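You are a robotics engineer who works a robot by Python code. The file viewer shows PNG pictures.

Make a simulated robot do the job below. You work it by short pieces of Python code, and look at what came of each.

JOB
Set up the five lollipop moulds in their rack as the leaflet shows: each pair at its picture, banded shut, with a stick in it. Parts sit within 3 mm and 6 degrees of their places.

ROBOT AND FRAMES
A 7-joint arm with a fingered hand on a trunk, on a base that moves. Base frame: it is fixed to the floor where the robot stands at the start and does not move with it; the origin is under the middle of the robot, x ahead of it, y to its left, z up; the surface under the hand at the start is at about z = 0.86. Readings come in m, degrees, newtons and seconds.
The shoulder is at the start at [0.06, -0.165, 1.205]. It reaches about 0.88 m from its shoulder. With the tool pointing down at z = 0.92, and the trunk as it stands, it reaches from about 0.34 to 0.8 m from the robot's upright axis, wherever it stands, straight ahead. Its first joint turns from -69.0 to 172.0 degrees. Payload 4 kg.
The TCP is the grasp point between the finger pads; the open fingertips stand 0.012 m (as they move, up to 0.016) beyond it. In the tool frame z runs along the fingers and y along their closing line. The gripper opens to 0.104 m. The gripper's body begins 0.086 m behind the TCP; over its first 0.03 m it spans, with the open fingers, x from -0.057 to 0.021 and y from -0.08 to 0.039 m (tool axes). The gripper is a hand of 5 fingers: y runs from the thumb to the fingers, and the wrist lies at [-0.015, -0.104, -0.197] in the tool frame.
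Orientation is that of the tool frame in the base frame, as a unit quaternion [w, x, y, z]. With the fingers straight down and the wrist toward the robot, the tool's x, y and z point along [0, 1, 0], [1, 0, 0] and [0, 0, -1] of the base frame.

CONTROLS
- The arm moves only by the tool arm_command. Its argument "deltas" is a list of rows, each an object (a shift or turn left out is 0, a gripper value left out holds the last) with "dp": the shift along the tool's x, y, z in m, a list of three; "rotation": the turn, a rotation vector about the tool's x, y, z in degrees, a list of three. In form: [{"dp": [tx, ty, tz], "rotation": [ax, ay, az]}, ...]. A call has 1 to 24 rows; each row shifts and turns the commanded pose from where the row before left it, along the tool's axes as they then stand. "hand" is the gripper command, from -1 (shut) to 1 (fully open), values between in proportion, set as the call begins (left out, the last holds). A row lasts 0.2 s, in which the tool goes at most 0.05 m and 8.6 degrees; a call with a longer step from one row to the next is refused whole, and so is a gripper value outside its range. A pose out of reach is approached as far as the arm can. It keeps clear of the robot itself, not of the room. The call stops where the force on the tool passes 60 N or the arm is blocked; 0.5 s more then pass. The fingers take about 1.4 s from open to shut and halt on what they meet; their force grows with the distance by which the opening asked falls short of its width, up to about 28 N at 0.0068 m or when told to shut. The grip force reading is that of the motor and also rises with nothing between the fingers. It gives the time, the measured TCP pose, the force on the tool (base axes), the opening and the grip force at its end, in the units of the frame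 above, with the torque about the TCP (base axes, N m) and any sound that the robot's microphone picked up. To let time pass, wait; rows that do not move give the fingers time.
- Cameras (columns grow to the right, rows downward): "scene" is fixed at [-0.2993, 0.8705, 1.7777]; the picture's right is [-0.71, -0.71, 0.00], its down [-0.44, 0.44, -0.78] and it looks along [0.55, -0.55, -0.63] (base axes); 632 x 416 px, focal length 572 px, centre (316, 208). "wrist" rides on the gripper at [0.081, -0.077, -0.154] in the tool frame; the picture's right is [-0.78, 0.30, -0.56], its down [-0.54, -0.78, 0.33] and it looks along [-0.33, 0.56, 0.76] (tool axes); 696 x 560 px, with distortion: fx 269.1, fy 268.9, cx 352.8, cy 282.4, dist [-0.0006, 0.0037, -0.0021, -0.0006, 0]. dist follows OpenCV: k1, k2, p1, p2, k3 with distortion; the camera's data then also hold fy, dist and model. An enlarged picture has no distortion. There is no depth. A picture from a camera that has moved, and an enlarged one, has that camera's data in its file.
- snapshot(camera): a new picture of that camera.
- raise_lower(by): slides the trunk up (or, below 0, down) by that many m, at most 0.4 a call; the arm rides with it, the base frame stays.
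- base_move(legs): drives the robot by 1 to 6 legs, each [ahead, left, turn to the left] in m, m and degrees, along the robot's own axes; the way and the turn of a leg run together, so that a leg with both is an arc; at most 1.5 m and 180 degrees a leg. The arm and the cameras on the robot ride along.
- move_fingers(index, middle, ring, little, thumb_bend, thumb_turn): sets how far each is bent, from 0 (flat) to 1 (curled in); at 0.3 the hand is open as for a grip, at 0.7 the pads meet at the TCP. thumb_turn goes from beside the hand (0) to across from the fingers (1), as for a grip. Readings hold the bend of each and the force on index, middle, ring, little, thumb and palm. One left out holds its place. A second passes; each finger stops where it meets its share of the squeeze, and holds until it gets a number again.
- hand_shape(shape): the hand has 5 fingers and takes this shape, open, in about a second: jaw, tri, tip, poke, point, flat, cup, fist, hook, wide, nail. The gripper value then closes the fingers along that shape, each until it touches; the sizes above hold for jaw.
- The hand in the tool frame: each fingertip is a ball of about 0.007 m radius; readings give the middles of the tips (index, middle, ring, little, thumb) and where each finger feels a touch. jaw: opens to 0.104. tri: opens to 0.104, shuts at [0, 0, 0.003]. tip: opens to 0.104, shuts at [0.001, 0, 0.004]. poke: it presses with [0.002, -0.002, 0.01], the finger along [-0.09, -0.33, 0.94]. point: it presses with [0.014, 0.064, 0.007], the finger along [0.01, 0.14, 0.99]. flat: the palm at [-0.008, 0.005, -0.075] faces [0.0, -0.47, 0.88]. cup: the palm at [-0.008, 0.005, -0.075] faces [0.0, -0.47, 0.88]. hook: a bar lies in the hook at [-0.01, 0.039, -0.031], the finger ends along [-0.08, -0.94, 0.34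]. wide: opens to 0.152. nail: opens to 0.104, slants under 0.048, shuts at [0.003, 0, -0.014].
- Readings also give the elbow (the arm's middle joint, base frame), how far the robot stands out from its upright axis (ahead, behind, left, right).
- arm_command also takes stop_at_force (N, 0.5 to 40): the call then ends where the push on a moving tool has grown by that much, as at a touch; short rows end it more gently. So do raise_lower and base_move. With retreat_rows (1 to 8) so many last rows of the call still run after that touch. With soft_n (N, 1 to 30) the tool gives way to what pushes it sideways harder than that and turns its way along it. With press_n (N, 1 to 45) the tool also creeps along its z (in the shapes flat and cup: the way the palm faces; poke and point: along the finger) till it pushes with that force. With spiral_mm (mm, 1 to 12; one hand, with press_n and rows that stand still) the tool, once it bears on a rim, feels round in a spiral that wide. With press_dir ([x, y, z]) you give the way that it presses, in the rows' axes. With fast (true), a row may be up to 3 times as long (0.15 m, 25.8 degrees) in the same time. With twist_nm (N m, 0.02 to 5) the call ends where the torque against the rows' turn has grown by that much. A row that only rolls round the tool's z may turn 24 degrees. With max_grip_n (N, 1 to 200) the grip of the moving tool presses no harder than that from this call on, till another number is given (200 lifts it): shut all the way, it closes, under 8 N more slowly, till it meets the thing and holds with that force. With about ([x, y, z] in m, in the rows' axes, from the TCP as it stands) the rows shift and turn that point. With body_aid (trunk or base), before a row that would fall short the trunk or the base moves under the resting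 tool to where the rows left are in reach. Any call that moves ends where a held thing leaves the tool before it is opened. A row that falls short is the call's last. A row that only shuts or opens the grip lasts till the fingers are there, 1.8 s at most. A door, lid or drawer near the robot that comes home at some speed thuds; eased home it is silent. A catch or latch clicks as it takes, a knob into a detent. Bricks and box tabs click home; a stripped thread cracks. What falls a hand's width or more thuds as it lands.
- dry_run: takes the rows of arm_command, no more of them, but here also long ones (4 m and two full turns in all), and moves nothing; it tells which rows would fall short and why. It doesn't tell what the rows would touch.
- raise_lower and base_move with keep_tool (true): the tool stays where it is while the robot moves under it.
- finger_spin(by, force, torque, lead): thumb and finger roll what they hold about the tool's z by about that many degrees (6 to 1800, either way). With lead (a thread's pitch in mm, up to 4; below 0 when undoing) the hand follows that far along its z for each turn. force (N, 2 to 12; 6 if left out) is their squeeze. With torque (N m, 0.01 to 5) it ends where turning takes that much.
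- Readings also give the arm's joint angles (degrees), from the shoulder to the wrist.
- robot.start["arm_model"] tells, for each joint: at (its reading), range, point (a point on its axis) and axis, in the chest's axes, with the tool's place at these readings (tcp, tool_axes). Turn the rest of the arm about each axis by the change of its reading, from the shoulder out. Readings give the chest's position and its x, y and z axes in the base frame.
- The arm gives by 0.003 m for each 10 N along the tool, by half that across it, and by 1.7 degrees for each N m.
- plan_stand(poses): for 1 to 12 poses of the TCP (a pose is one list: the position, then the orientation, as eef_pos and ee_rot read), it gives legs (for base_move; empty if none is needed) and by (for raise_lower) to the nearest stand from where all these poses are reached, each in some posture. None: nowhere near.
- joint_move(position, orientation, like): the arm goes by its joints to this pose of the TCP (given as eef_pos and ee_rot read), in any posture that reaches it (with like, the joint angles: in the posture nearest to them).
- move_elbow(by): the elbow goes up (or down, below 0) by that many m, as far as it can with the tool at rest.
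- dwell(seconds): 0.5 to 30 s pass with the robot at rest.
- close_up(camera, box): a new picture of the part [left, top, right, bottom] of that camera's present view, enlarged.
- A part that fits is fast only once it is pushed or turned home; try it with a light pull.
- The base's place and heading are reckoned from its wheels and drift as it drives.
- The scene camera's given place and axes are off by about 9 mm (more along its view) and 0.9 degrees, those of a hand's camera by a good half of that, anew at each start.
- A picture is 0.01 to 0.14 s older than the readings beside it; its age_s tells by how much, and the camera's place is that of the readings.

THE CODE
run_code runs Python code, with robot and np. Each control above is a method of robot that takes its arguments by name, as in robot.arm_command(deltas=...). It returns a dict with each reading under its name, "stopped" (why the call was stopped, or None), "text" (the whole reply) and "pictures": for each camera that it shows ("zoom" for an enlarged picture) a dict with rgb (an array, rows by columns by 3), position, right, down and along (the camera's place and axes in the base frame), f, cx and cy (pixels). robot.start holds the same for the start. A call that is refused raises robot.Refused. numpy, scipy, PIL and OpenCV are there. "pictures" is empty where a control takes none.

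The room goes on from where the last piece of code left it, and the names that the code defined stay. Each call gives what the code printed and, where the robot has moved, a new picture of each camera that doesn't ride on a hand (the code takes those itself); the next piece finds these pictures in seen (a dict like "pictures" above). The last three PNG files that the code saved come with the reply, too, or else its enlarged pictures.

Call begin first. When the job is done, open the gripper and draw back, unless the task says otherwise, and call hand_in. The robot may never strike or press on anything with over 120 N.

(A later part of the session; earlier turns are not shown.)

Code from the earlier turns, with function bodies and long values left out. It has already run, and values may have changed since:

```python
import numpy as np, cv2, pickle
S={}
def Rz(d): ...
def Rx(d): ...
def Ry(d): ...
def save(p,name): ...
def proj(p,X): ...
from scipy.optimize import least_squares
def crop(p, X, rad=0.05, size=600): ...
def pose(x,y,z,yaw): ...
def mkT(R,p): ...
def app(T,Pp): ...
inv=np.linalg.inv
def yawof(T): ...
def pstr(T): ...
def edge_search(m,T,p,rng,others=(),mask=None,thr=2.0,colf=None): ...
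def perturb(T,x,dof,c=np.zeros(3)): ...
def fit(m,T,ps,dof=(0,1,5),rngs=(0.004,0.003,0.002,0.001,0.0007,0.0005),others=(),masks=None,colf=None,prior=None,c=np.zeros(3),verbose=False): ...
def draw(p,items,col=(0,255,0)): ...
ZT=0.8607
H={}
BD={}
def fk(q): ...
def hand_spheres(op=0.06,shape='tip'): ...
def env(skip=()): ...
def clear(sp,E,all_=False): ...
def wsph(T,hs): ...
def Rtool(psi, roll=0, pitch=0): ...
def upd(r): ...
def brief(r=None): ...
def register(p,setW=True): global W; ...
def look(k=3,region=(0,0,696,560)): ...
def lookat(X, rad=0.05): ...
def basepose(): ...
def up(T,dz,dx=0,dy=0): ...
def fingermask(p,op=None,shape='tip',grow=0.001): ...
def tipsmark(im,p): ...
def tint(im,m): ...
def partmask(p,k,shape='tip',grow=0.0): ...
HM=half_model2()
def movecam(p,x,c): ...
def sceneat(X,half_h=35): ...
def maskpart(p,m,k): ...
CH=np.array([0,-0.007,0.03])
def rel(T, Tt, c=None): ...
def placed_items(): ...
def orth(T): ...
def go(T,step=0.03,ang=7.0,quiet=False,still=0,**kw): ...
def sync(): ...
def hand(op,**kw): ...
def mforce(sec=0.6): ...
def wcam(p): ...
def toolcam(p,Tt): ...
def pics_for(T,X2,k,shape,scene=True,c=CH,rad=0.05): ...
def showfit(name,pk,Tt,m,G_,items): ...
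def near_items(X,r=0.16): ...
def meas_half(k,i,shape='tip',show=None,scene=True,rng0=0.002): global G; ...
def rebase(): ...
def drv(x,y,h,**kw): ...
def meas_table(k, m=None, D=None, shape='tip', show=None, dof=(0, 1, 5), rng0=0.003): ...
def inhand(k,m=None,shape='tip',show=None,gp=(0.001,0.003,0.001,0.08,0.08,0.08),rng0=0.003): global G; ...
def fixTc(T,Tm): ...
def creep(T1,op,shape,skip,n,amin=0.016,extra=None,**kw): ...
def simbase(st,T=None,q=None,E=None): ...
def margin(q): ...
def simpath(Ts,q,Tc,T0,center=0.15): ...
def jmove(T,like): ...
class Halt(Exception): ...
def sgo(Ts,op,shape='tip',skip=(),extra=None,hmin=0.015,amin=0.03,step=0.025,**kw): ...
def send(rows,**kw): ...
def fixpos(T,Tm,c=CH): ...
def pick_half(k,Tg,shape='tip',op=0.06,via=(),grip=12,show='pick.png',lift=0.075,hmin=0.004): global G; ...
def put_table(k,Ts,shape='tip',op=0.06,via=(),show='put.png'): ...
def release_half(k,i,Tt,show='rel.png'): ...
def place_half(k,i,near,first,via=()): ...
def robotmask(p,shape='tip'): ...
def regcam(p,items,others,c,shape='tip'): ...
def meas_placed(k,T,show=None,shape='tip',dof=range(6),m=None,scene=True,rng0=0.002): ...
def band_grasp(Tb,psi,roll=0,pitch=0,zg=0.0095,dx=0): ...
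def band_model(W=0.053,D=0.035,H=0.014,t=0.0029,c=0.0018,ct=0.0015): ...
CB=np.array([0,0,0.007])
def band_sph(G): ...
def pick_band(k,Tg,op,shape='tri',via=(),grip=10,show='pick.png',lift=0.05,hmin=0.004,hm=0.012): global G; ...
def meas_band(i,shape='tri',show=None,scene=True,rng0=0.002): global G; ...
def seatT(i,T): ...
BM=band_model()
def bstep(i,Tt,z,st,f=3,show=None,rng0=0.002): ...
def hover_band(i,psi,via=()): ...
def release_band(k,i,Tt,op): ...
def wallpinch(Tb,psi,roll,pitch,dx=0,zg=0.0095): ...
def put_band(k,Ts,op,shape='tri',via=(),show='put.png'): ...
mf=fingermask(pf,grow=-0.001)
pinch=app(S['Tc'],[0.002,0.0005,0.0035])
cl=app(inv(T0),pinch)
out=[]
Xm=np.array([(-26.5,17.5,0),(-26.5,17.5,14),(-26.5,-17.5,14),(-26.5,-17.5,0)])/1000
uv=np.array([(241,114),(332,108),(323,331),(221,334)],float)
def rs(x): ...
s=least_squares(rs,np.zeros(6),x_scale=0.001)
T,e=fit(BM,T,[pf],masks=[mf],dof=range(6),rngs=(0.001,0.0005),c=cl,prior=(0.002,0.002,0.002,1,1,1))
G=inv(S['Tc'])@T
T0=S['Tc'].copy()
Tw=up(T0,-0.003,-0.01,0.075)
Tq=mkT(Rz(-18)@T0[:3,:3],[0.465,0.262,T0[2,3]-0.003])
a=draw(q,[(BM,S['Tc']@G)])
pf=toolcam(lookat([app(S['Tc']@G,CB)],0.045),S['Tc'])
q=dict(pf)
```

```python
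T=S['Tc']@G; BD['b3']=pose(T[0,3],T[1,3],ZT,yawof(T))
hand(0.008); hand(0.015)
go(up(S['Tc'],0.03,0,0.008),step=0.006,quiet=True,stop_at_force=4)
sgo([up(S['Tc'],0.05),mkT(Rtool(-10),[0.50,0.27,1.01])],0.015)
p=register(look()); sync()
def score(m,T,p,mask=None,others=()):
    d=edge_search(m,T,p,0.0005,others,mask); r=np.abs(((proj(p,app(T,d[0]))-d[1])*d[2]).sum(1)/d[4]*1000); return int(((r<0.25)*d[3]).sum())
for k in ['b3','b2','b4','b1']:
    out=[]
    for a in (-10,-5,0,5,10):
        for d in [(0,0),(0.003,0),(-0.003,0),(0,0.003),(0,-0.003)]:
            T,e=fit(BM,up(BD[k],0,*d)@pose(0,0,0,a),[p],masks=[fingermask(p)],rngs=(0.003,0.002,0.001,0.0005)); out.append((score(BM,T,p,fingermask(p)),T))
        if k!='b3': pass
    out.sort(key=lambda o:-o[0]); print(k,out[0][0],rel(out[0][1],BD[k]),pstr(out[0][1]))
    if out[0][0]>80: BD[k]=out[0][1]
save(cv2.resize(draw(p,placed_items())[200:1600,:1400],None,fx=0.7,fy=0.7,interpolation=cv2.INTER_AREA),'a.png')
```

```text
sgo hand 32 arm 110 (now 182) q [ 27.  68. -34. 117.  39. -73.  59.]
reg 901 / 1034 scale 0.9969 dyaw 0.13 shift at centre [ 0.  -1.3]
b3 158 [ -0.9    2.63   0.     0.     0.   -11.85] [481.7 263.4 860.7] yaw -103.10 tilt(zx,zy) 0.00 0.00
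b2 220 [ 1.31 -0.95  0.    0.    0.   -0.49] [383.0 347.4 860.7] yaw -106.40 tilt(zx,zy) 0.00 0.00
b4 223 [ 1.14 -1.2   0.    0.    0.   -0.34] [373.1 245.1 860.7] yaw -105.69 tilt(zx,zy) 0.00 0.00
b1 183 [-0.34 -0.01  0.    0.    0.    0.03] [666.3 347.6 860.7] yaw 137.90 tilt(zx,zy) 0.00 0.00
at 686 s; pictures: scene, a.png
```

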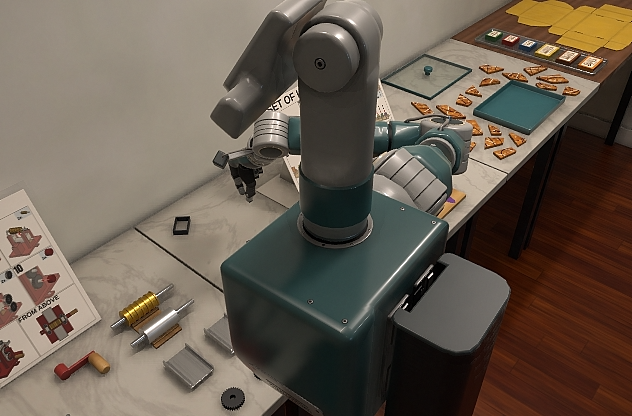

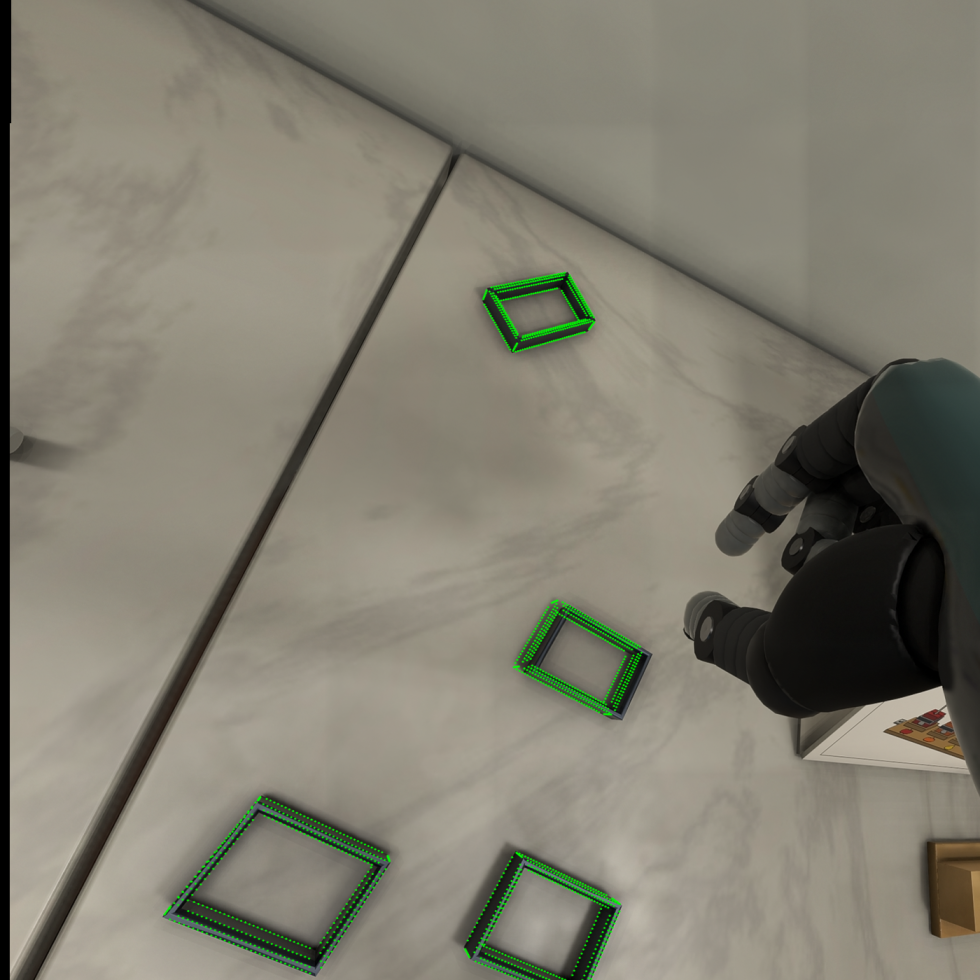

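```python
out=[]; mk_=fingermask(p)
for dx in (0.002,0.004,0.006):
    for a in (-2,0,2):
        T,e=fit(BM,BD['b3']@pose(dx,0,0,a),[p],masks=[mk_],rngs=(0.002,0.001,0.0005)); out.append((score(BM,T,p,mk_),T))
out.sort(key=lambda o:-o[0]); print(out[0][0],pstr(out[0][1])); BD['b3']=out[0][1]
save(draw(crop(p,BD['b3'][:3,3],0.045,500),[(BM,BD['b3'])]),'a.png')
Tb1=band_grasp(BD['b1'],yawof(BD['b1'])-180,zg=0.0095)
pick_band('b1',Tb1,0.066,via=[up(Tb1,0.09,-0.03,0)],lift=0.05)
```

```text
204 [480.3 257.7 860.7] yaw -103.32 tilt(zx,zy) 0.00 0.00
  sgo hand 30 arm 105 (now 107) q [ 48.  26. -45.  65.  12. -80.  75.]
  seen b1 [-0.27  0.84  2.06  0.    0.   -0.29] (274, 0.07)
  seen b1 [ 0.75 -0.9  -0.94  0.    0.   -0.22] (278, 0.093)
  seen b1 [-0.53 -0.3  -0.22  0.    0.   -0.31] (266, 0.083)
  seen b1 [ 0.14  0.71 -0.31  0.    0.   -0.31] (257, 0.079)
  grasp err [ 0.71  0.14 -0.31 -0.    0.   -0.  ]
t 696.8 p [666.1 347.3 873.6] psi -41.8 z [-0.004 -0.002 -1.   ] F [0.3, -1.0, -0.3] open 0.0479 ff [4.3, 4.7, 0.0, 0.0, 9.2, 0.0]  
  touch [[0.0081, 0.0267, 0.0035], [-0.0088, 0.0257, 0.004], None, None, [-0.0005, -0.0273, 0.0029]]
  in hand moved [ 0.52  0.77  0.29 -0.34  0.49 -0.4 ] (345, 0.034) centre [-1.5 -0.7  5.5]
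  in hand moved [-0.25 -0.02 -0.23  0.95  0.22  0.14] (329, 0.022) centre [-1.5 -0.4  5.7]
at 699 s; pictures: scene, a.png, pick.png
```

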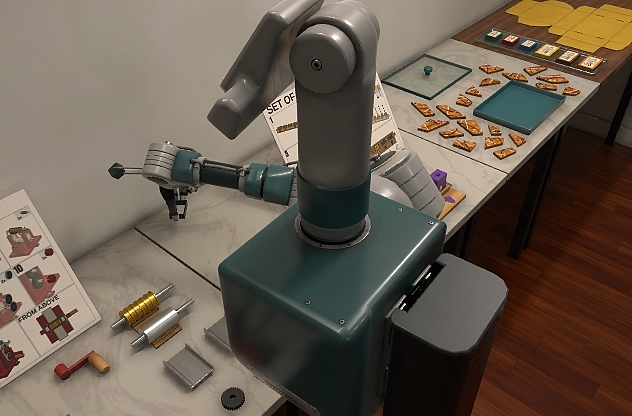

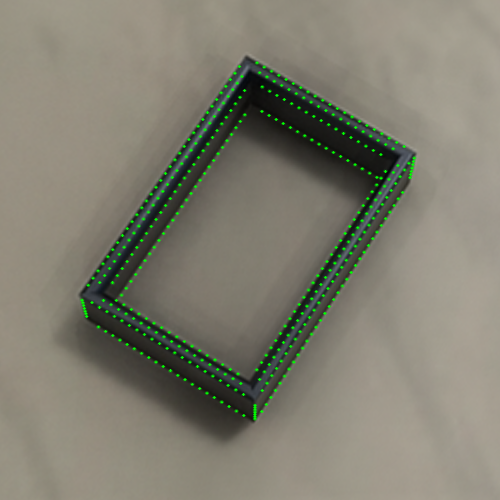

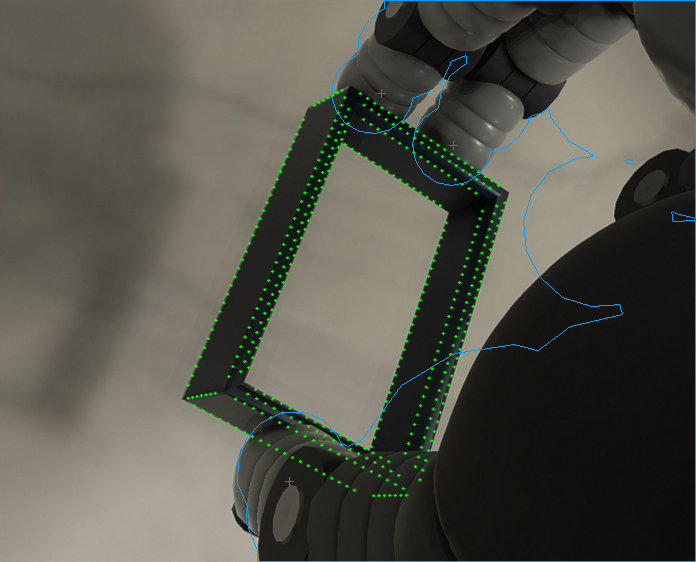

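```python
ex=band_sph(G)
sgo([up(S['Tc'],0.08,-0.04,0),mkT(Rtool(25),[0.44,0.55,1.06])],0.053,'tri',extra=ex)
print(S['r']['elbow'])
ok=drv(-0.11,0.52,10,extra=ex) and drv(-0.11,0.12,10,extra=ex); assert ok
sgo([mkT(Rtool(30),[0.37,0.19,1.02])],0.053,'tri',extra=ex)
p=register(look()); sync(); print(basepose()); inhand('b1',BM,shape='tri')
Tt=hover_band(1,93.6,via=[mkT(Rtool(85),[0.29,0.11,0.99])])
```

```text
sgo hand 46 arm 112 (now 136) q [ 47.  35. -51. 125.  36. -93.  47.]
[0.2811, 0.2257, 1.1221]
drive clearance (np.float64(0.1304089725965661), 'rollers', np.int64(60))
base [-0.11   0.519  9.653] None
drive clearance (np.float64(0.12849096081909647), 'redB', np.int64(10))
base [-0.11   0.113  9.853] None
  sgo hand 91 arm 130 (now 128) q [ 44.  32. -56. 121.  31. -87.  45.]
reg 1519 / 1903 scale 0.9965 dyaw -0.42 shift at centre [2.1 2.6]
(np.float64(-0.10830830685625488), np.float64(0.12267180450734778), 9.435529020793512)
  in hand moved [ 0.39 -0.27  0.28 -0.72 -0.77  0.71] (341, 0.028) centre [-1.2 -0.8  5.5]
  sgo hand 20 arm 125 (now 126) q [ 37.  60. -56. 122.  82. -59. -35.]
   [ 0.42  2.99 50.76 -1.14  0.23 -0.67] [(520, 426), (186, 146), (88, 38)]
   [ 0.38 -0.73 36.82  0.22 -0.5   0.61] [(476, 399), (184, 117), (98, 32)] [-0.3, 0.3, -0.6] [4.6, 5.0, 0.0, 0.0, 9.7, 0.0]
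   [-0.74 -0.19 31.74 -0.47  0.37 -0.49] [(433, 352), (180, 155), (86, 56)] [-0.5, 0.2, -0.1] [4.6, 5.0, 0.1, 0.0, 9.7, 0.0]
at 714 s; pictures: scene, a.png
```

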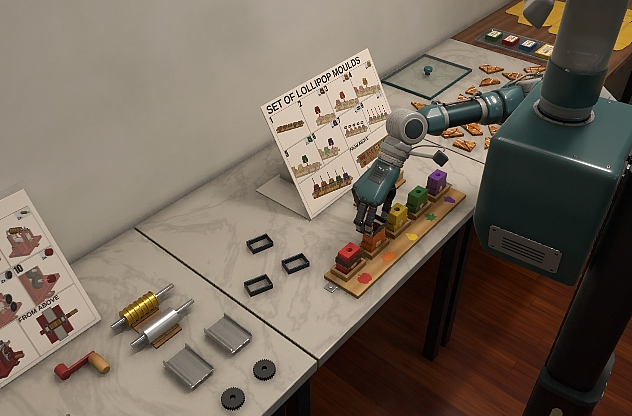

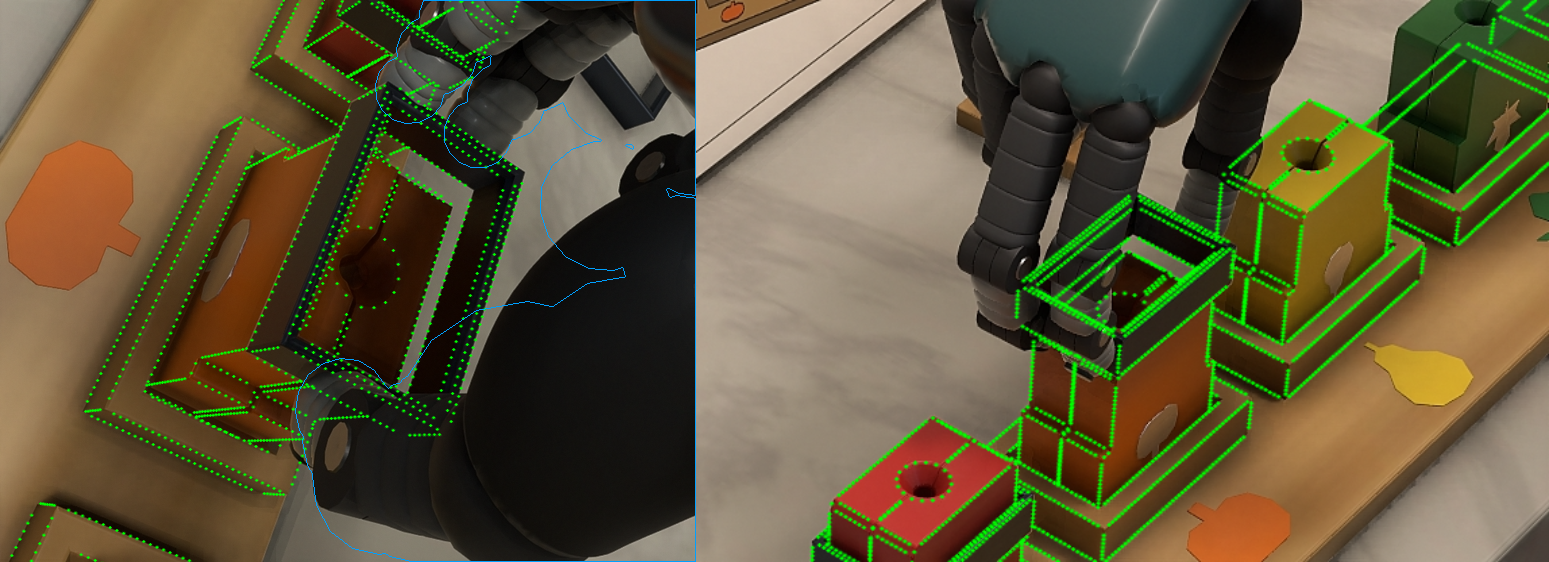

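```python
def down_band(k,i,Tt):
    e=rel(S['Tc']@G,Tt)
    def st(z,stp,f,show=None,gain=0.4):
        T=S['Tc']@G; d=Tt@pose(0,0,z,0); dv=(d[:3,3]-T[:3,3])*[gain,gain,1]
        r=go(mkT(np.eye(3),dv)@S['Tc'],step=stp,stop_at_force=f,quiet=True)
        T=meas_band(i,show=show); rebase(); e=rel(T,Tt); print('  ',e,S['mi'],r['ft_force'],r['finger forces']); return r,e
    r,e=st(0.02,0.002,3,'a.png')
    if r['stopped']: raise Halt('caught on top')
    r,e=st(0.007,0.003,4)
    if r['stopped'] and e[2]>3: raise Halt('stuck')
    r,e=st(-0.003,0.002,3.5,'b.png')
    if e[2]>3: raise Halt('stuck')
    release_band(k,i,Tt,0.063)
down_band('b1',1,Tt)
Tg=band_grasp(BD['b4'],yawof(BD['b4'])+180); print(clear(wsph(Tg,hand_spheres(0.066,'tri')),env(['b4','table']),True))
pick_band('b4',Tg,0.066,via=[up(S['Tc'],0.015),up(Tg,0.11,-0.01,0)],lift=0.09)
```

```text
[ 0.4  -0.13 20.55 -0.45 -0.22 -0.58] [(375, 289), (141, 123), (90, 49)] [0.6, -0.2, -1.5] [4.7, 5.1, 0.1, 0.0, 9.8, 0.0]
   [ 0.51 -0.11  8.    3.59  0.73 -0.16] [(313, 238), (113, 97), (88, 67)] [0.1, 0.7, 0.3] [4.8, 5.4, 0.0, 0.0, 9.7, 0.0]
t 718.2 p [275.8  89.4 916.2] psi 93.5 z [ 0.016  0.008 -1.   ] F [0.8, -0.5, 2.0] open 0.0465 ff [4.8, 4.8, 0.0, 0.1, 9.6, 0.0] STOP stopped in row 6: the force on the tool changed by as much as was asked; the commanded pose now lies on the row's line, as far along as the tool got 
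   [-0.18  0.47  1.08  2.26  0.31  1.08] [(270, 179), (106, 89), (88, 62)] [0.8, -0.5, 2.0] [4.8, 4.8, 0.0, 0.1, 9.6, 0.0]
  rests b1 [ 0.01  0.42  0.39  1.66 -0.39  1.08] ((343, 0.043), (462, 0.057))
[('b2', 17, 2), ('b3', 43, 38), ('rack', 43, 22), ('b5', 51, 27)]
  sgo hand 30 arm 101 (now 99) q [ 42.  29. -62.  97.  56. -58. -11.]
  seen b4 [ 1.69 -0.57  1.89  0.    0.   -0.22] (243, 0.096)
  seen b4 [-1.07  1.23  0.17  0.    0.   -0.06] (235, 0.102)
  seen b4 [ 0.38 -0.02  0.31  0.    0.   -0.06] (214, 0.097)
  seen b4 [-2.55  0.93 -0.71  0.    0.   -0.16] (232, 0.115)
  seen b4 [ 2.66 -1.86  4.4   0.    0.   -0.55] (192, 0.076)
  grasp err [-1.86  2.66  4.4   0.   -0.    0.  ]
t 732.7 p [370.4 245.1 873.5] psi 74.7 z [ 0.001  0.004 -1.   ] F [-0.9, 0.0, 0.1] open 0.0474 ff [5.1, 4.9, 0.0, 0.1, 10.0, 0.1]  
  touch [[0.0086, 0.026, 0.004], [-0.009, 0.0262, 0.0039], None, None, [-0.0005, -0.0281, 0.0026]]
  in hand moved [-1.49  1.76 -4.01 -0.88 -0.51  0.14] (339, 0.08) centre [ 0.1 -1.2  5.1]
  in hand moved [-0.45  0.45 -0.84  0.15  0.51  0.53] (348, 0.036) centre [-0.4 -0.7  6. ]
at 735 s; pictures: scene, b.png, rel.png, pick.png
```

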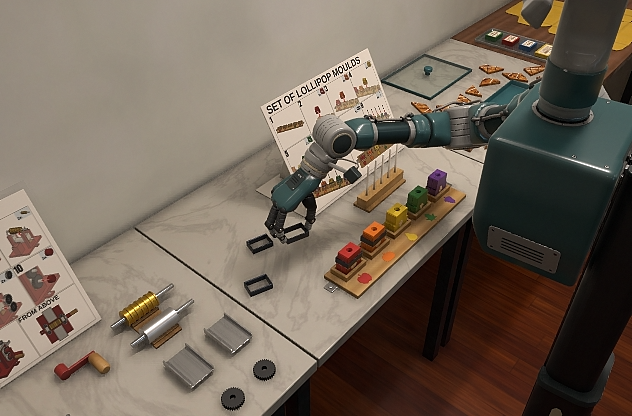

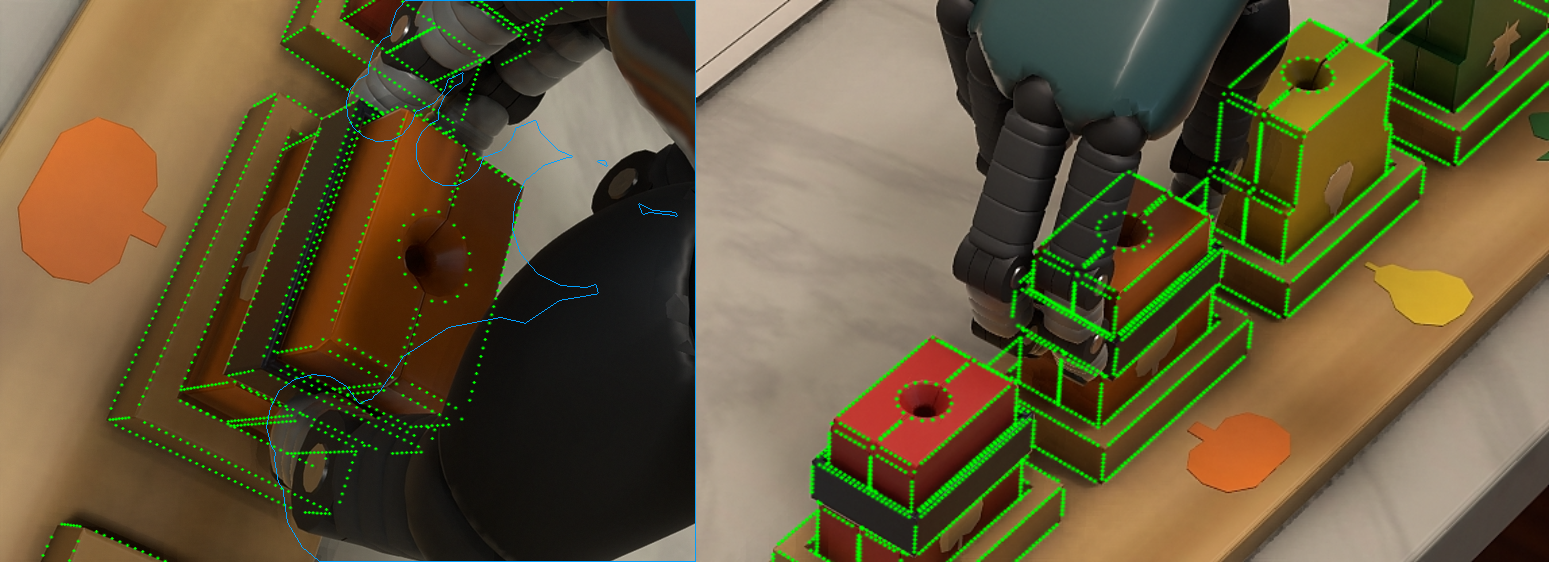

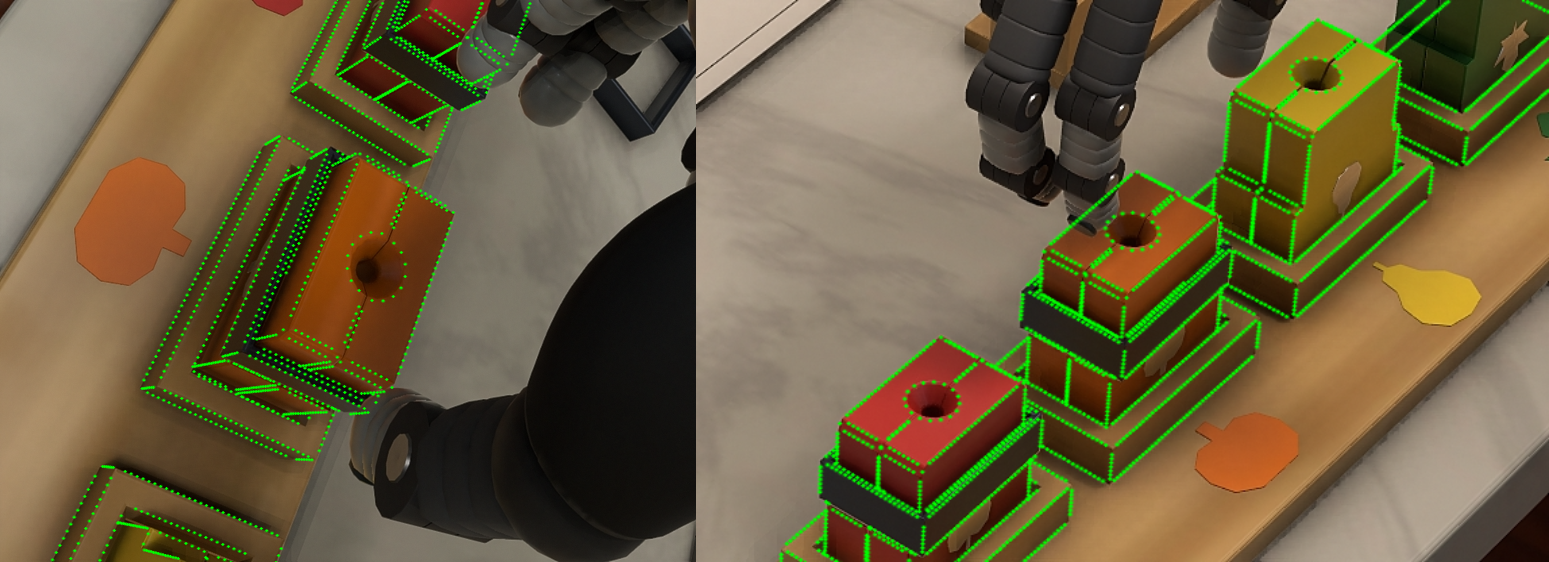

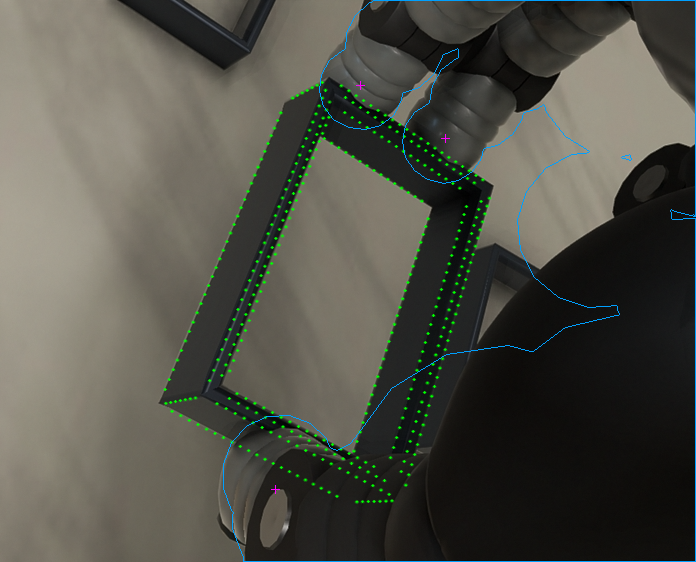

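```python
Tt=hover_band(2,93.6,via=[up(S['Tc'],0.025,-0.02,0),mkT(Rtool(88),[0.29,0.03,0.99])])
down_band('b4',2,Tt)
Tg=band_grasp(BD['b2'],yawof(BD['b2'])+180)
pick_band('b2',Tg,0.066,via=[up(S['Tc'],0.015),mkT(Rtool(80),[0.31,0.22,0.99]),up(Tg,0.09,-0.01,0)],lift=0.09)
```

```text
sgo hand 20 arm 119 (now 125) q [ 29.  75. -49. 121.  97. -55. -53.]
   [ 2.6  -0.2  53.59 -0.82 -0.43 -0.4 ] [(520, 378), (186, 137), (91, 62)]
   [-0.38 -1.11 37.35  0.28 -0.03  0.43] [(468, 328), (193, 109), (93, 48)] [0.2, 0.0, -0.9] [4.9, 4.8, 0.0, 0.0, 9.6, 0.0]
   [-0.03  0.79 31.35 -0.52  0.08 -0.16] [(447, 335), (191, 120), (99, 54)] [0.3, -0.8, -1.1] [4.7, 4.8, 0.0, 0.1, 9.6, 0.1]
   [ 0.03  0.02 20.46 -1.15 -0.03 -0.25] [(390, 246), (141, 112), (85, 44)] [0.2, -0.5, -0.6] [5.0, 4.7, 0.1, 0.1, 9.6, 0.1]
   [-0.73  0.41  6.47 -1.35  0.53  0.04] [(300, 206), (87, 84), (64, 45)] [-0.2, 0.8, -0.6] [4.9, 4.7, 0.0, 0.1, 9.6, 0.0]
t 746.4 p [282.7  -0.1 916.1] psi 93.4 z [ 0.016  0.012 -1.   ] F [-0.1, 0.4, -0.1] open 0.0474 ff [5.1, 4.8, 0.0, 0.0, 9.8, 0.0] STOP stopped in row 5: the force on the tool changed by as much as was asked; the commanded pose now lies on the row's line, as far along as the tool got 
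   [ 0.19  0.51  0.42 -1.82  1.    0.13] [(279, 179), (90, 86), (71, 50)] [-0.1, 0.4, -0.1] [5.1, 4.8, 0.0, 0.0, 9.8, 0.0]
  rests b4 [ 0.28  0.67  0.27 -1.15  0.46 -0.21] ((349, 0.051), (435, 0.044))
  sgo hand 30 arm 103 (now 102) q [ 46.  13. -65.  84.  50. -58.  -7.]
  seen b2 [-0.32  1.76 -0.47  0.    0.   -0.12] (277, 0.093)
  seen b2 [ 0.48 -0.09  0.34  0.    0.   -0.1 ] (257, 0.1)
  seen b2 [ 0.2  -0.06  0.47  0.    0.   -0.11] (242, 0.1)
  seen b2 [ 2.29 -2.02  5.06  0.    0.   -0.3 ] (195, 0.08)
  resync [ 5.69 -4.22 -4.5  -0.24 -0.08 -0.27]
  seen b2 [ 2.76 -4.97  4.33  0.    0.   -0.22] (215, 0.082)
  grasp err [ 0.73 -1.45 -0.17 -0.24 -0.08 -0.27]
t 764.0 p [376.4 344.8 877.9] psi 73.9 z [ 0.002  0.002 -1.   ] F [0.3, 0.1, -0.2] open 0.0479 ff [4.7, 4.5, 0.1, 0.1, 9.0, 0.1]  
  touch [[0.0089, 0.0266, 0.004], [-0.0079, 0.0276, 0.0046], None, None, [0.0, -0.0258, 0.004]]
  in hand moved [ 1.29  1.46 -4.05 -0.96  0.18  0.84] (353, 0.07) centre [-2.2  0.1  9.7]
  in hand moved [ 0.09  0.06 -0.58 -0.15  1.01 -1.1 ] (354, 0.024) centre [-2.2  0.  10.3]
at 767 s; pictures: scene, b.png, rel.png, pick.png
```

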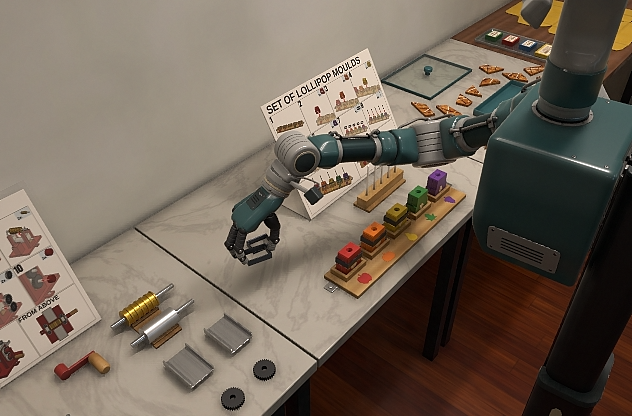

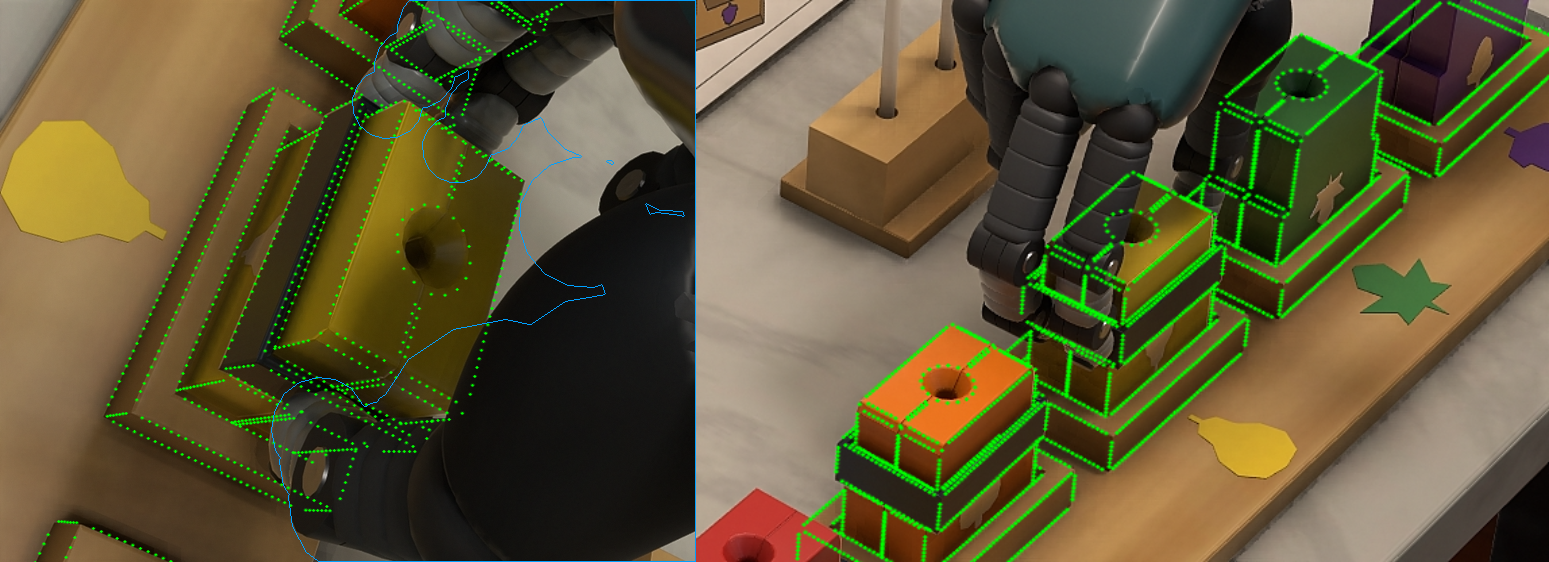

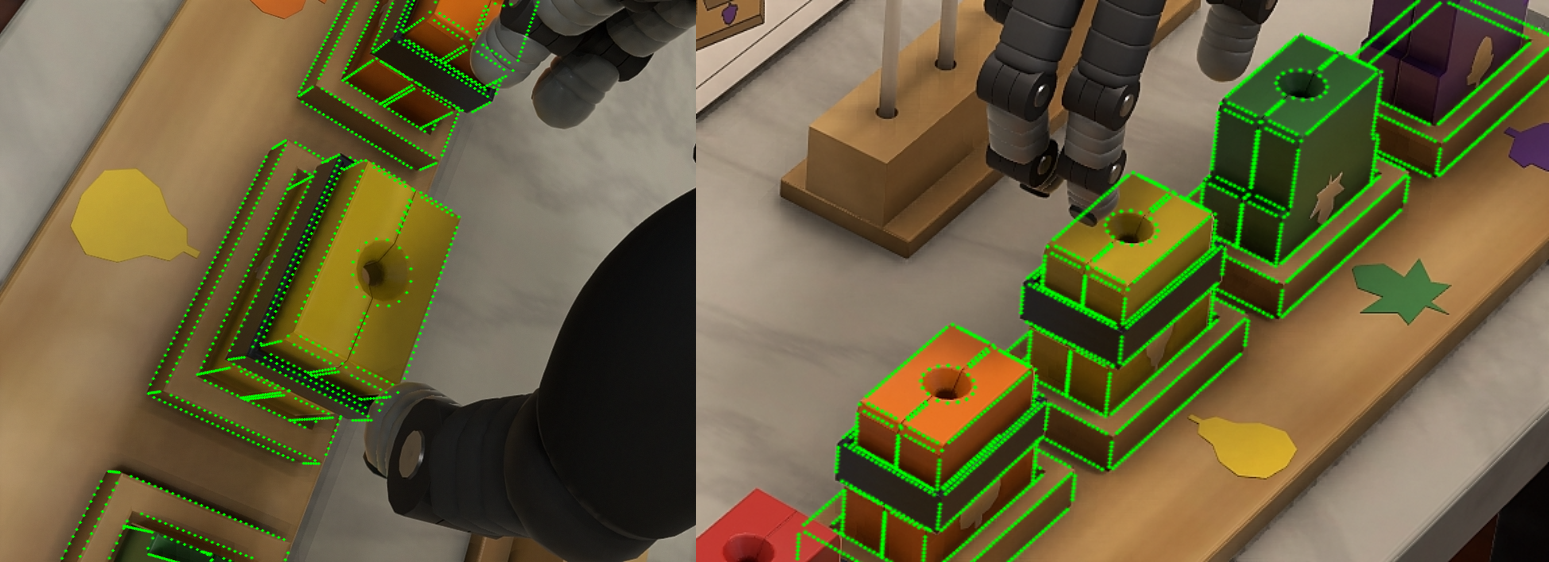

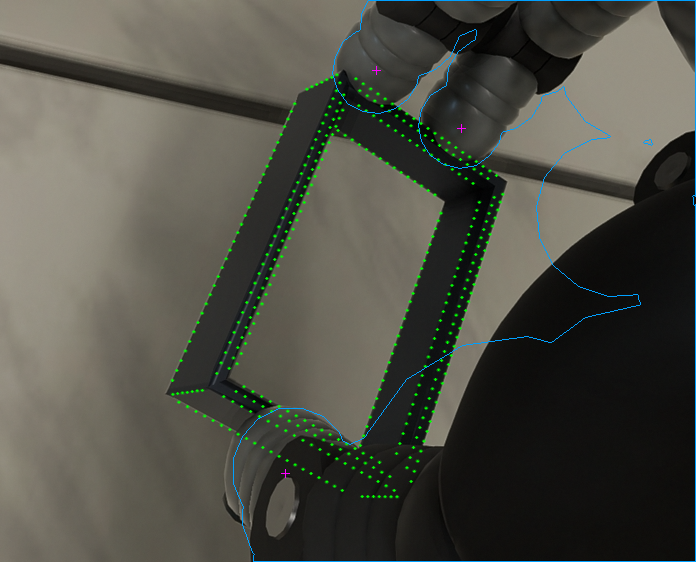

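```python
def meas_table(k,m=None,D=None,shape='tip',show=None,dof=(0,1,5),rng0=0.003):
    m=HM if m is None else m; D=H if D is None else D; T=D[k]; X=app(T,CH if m is HM else [0,0,0.007])
    p=toolcam(lookat([X],0.055),S['Tc']); mp=partmask(p,k,shape) if m is HM else fingermask(p,shape=shape)
    items=[o for o in near_items(X)[1:] if o[1] is not T]; best=None
    for d in [(0,0),(0.002,0),(-0.002,0),(0,0.002),(0,-0.002)]:
        for rg in [(rng0,0.002,0.001,0.0007,0.0005),(0.001,0.0007,0.0005)]:
            T2,e=fit(m,up(T,0,*d),[p],masks=[mp],dof=dof,others=items,rngs=rg); sc_=score(m,T2,p,mp,items)-8*max(0,abs(T2[2,3]-T[2,3])*1000-2)
            if best is None or sc_>best[2]: best=(T2,e,sc_)
    if show: save(tipsmark(tint(draw(p,[(m,best[0])]+items),mp),p),show)
    print('  seen',k,rel(best[0],T),best[1],round(best[2])); return best[0]
T=S['Tc']@G
put_band('b2',pose(T[0,3],T[1,3],ZT,yawof(T)),0.066)
Tg=band_grasp(BD['b2'],yawof(BD['b2'])+180)
pick_band('b2',Tg,0.066,lift=0.09)
```

```text
sgo hand 29 arm 105 (now 105) q [ 47.  13. -64.  86.  49. -61.  -5.]
  in hand moved [-0.22  0.43 -0.42 -0.12  0.23  0.83] (355, 0.026) centre [-2.7  0.2 10.7]
  down at [380.3 343.0 860.1] yaw -107.10 tilt(zx,zy) 0.00 0.03
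  seen b2 [-4.21  2.41 -4.9   0.    0.    0.38] (277, 0.119) 191
  sgo hand 30 arm 101 (now 102) q [ 46.  13. -63.  85.  49. -60.  -6.]
  seen b2 [ 0.67 -0.99 -5.07  0.    0.   -0.03] (280, 0.109) 203
  seen b2 [ 0.24  0.33  0.05  0.    0.   -0.12] (262, 0.089) 214
  seen b2 [-0.49 -0.32 -0.53  0.    0.    0.03] (254, 0.112) 206
  seen b2 [-0.03  0.55 -0.07  0.    0.    0.04] (240, 0.111) 195
  grasp err [ 0.55 -0.03 -0.07  0.   -0.    0.  ]
t 780.4 p [379.7 343.5 872. ] psi 73.1 z [ 0.  0. -1.] F [-0.3, 0.3, -0.5] open 0.0479 ff [4.5, 4.9, 0.0, 0.1, 9.2, 0.0]  
  touch [[0.0091, 0.0258, 0.0041], [-0.0084, 0.0253, 0.0042], None, None, [-0.0005, -0.027, 0.003]]
  in hand moved [-0.03  0.27  0.27 -0.87  0.31  0.07] (348, 0.027) centre [-0.8  0.1  5.3]
  in hand moved [ 0.01 -0.01  0.25 -0.14  0.05  0.03] (345, 0.02) centre [-0.8  0.1  5.1]
at 783 s; pictures: scene, put.png, pick.png
```

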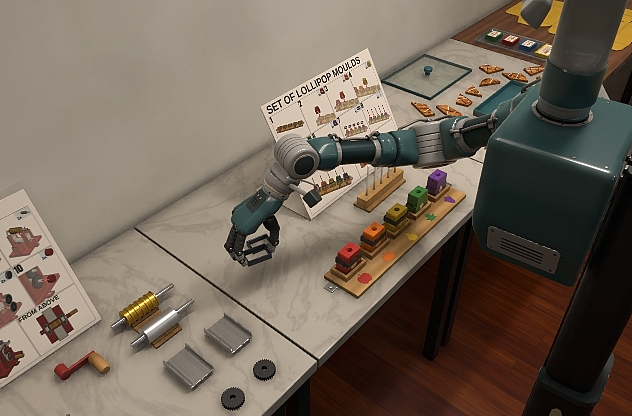

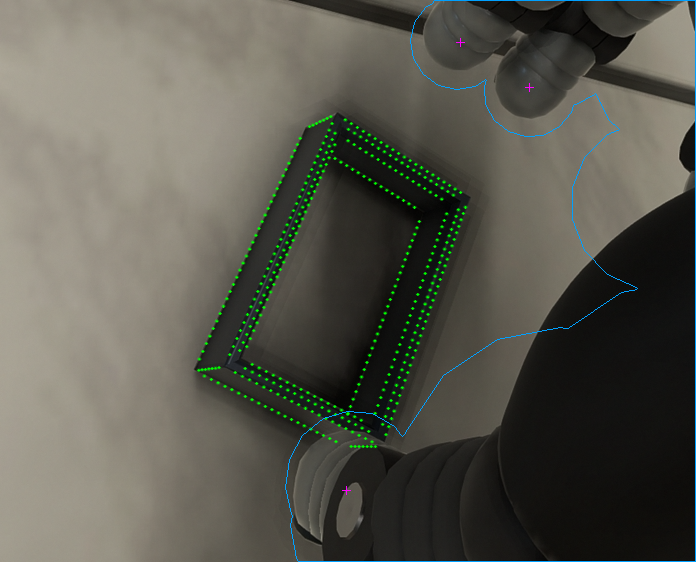

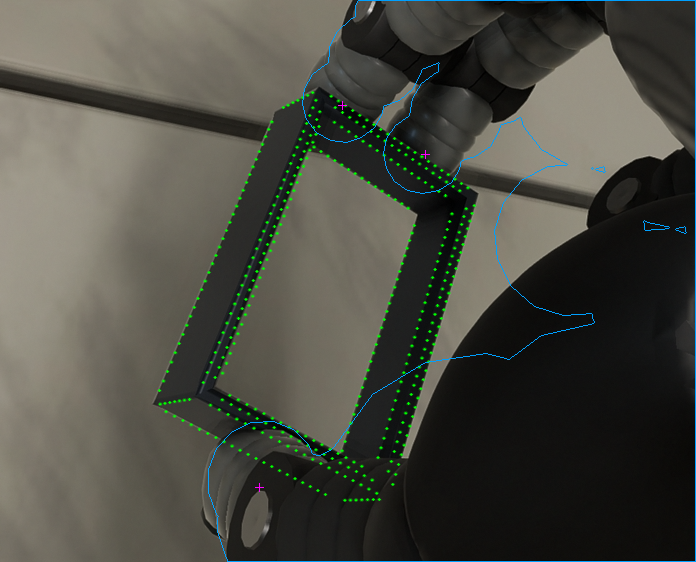

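```python
sync()
Tt=hover_band(3,93.6,via=[up(S['Tc'],0.025,-0.02,0),mkT(Rtool(85),[0.29,0.1,0.995]),mkT(Rtool(90),[0.288,-0.06,0.99])])
down_band('b2',3,Tt)
Tg=band_grasp(BD['b3'],yawof(BD['b3'])+180,roll=-3); print(clear(wsph(Tg,hand_spheres(0.066,'tri')),env(['b3','table']),True))
pick_band('b3',Tg,0.066,via=[up(S['Tc'],0.015),mkT(Rtool(80),[0.30,0.20,0.99]),up(Tg,0.09,-0.03,0.01)],lift=0.06)
```

```text
sgo hand 20 arm 119 (now 124) q [ 20.  86. -44. 114. 113. -53. -74.]
   [ 0.62  1.4  51.52 -0.78 -0.43 -0.07] [(535, 362), (192, 142), (79, 41)]
   [-0.47 -0.93 38.31 -0.28 -0.54 -0.4 ] [(494, 325), (198, 109), (95, 34)] [-0.9, 0.7, -0.5] [4.6, 4.5, 0.1, 0.1, 9.1, 0.0]
   [ 0.19  0.73 32.77 -0.48  0.11 -0.4 ] [(466, 323), (192, 142), (76, 45)] [0.1, -0.3, -0.5] [4.5, 4.5, 0.0, 0.0, 9.0, 0.0]
   [ 0.43 -0.48 19.99 -0.69 -0.44  0.04] [(369, 238), (149, 117), (71, 33)] [0.4, -0.2, 0.5] [4.4, 4.9, 0.1, 0.0, 9.3, 0.0]
   [-0.47  0.2   7.23 -1.12  0.83  0.05] [(317, 188), (95, 85), (64, 46)] [-0.4, -1.1, -1.3] [4.4, 4.6, 0.0, 0.0, 9.4, 0.0]
t 797.1 p [288.7 -90.8 915. ] psi 94.1 z [ 0.038  0.011 -0.999] F [0.1, -1.1, 1.3] open 0.0476 ff [4.4, 4.8, 0.0, 0.0, 9.5, 0.0] STOP stopped in row 6: the force on the tool changed by as much as was asked; the commanded pose now lies on the row's line, as far along as the tool got 
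   [ 0.38  0.27  1.09 -1.65  0.83  0.54] [(287, 176), (92, 86), (66, 48)] [0.1, -1.1, 1.3] [4.4, 4.8, 0.0, 0.0, 9.5, 0.0]
  rests b2 [-0.65  0.2   0.92  0.22  0.66  0.61] ((300, 0.065), (456, 0.067))
[('leaf', 53, 60), ('leafbase', 89, 22), ('redB', 104, 61), ('wedge7', 112, 60)]
  sgo hand 30 arm 60 (now 63) q [ 48.  18. -56.  72.  63. -59. -31.]
  seen b3 [0.5  1.25 2.4  0.   0.   0.11] (273, 0.116) 213
  seen b3 [-0.68 -0.45 -0.1   0.    0.    0.08] (275, 0.137) 212
  seen b3 [ 0.09 -0.13 -0.4   0.    0.    0.01] (252, 0.138) 200
  seen b3 [-0.12 -0.78 -0.03  0.    0.    0.11] (245, 0.12) 194
  grasp err [-0.78 -0.12  0.01 -0.    0.    0.  ]
t 814.4 p [477.7 257.6 873. ] psi 76.6 z [ 0.044 -0.016 -0.999] F [-0.3, -0.2, 0.6] open 0.0466 ff [4.9, 5.3, 0.0, 0.1, 10.0, 0.0]  
  touch [[0.0087, 0.0263, 0.0037], [-0.0079, 0.0254, 0.0036], None, None, [0.0005, -0.0269, 0.0025]]
  in hand moved [ 0.56  0.18 -0.28 -0.44  0.29  0.04] (344, 0.02) centre [ 0.7 -0.4  5.8]
  in hand moved [-0.    0.03 -0.03 -0.85  0.02 -0.07] (345, 0.019) centre [ 0.7 -0.4  5.8]
at 817 s; pictures: scene, b.png, rel.png, pick.png
```

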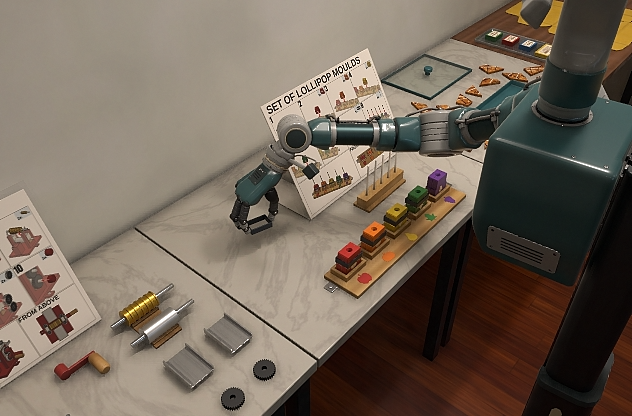

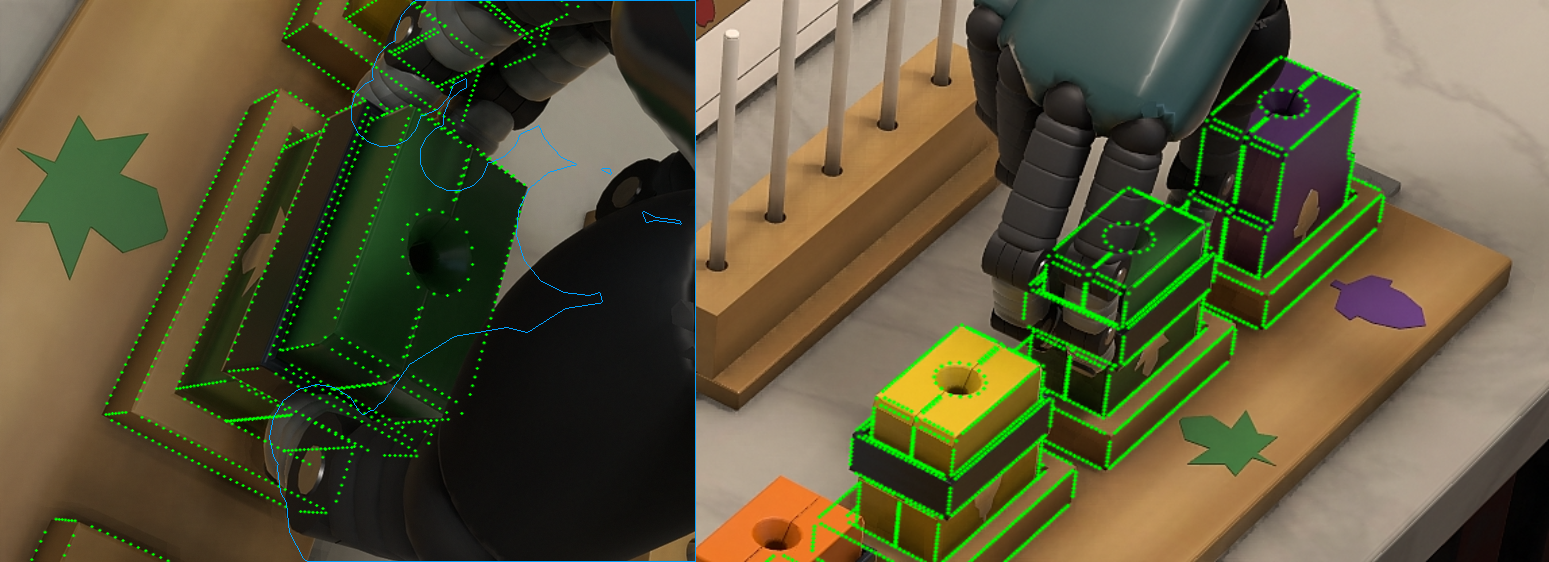

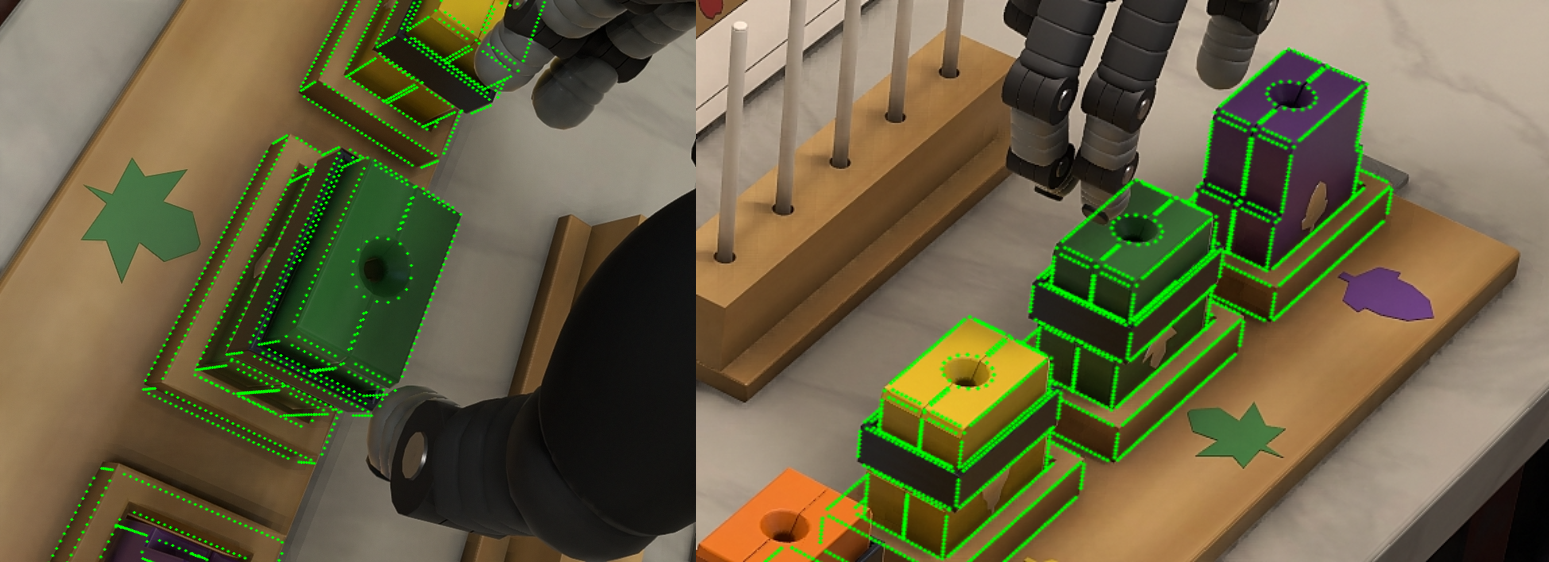

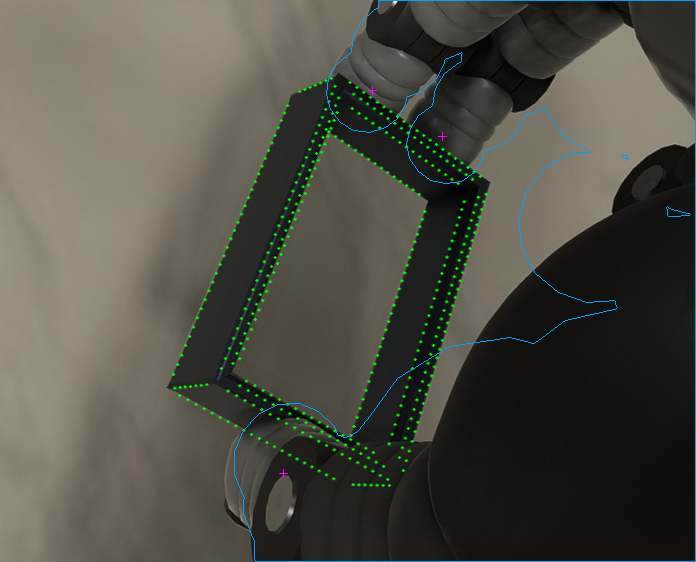

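```python
import inspect
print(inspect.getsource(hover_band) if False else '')
sync(); print(pstr(S['T']), pstr(S['Tc']))
Tt=hover_band(4,93.6,via=[up(S['Tc'],0.05,-0.06,0.01),mkT(Rtool(85),[0.29,0.1,0.995]),mkT(Rtool(90),[0.293,-0.15,0.99])])
print(pstr(Tt))
```

```text
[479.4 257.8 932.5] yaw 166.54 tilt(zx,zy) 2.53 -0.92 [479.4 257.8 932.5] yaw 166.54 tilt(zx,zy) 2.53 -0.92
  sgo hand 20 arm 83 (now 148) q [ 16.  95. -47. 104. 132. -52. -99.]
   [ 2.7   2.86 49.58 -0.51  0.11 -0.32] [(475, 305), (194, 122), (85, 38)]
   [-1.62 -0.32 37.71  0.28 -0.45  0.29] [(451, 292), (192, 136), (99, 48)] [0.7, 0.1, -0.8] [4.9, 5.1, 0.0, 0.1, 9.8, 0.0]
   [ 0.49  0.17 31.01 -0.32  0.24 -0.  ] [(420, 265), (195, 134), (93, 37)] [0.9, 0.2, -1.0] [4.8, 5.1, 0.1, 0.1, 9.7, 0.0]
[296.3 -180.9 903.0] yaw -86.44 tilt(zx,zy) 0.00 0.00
at 826 s; pictures: scene, a.png
```

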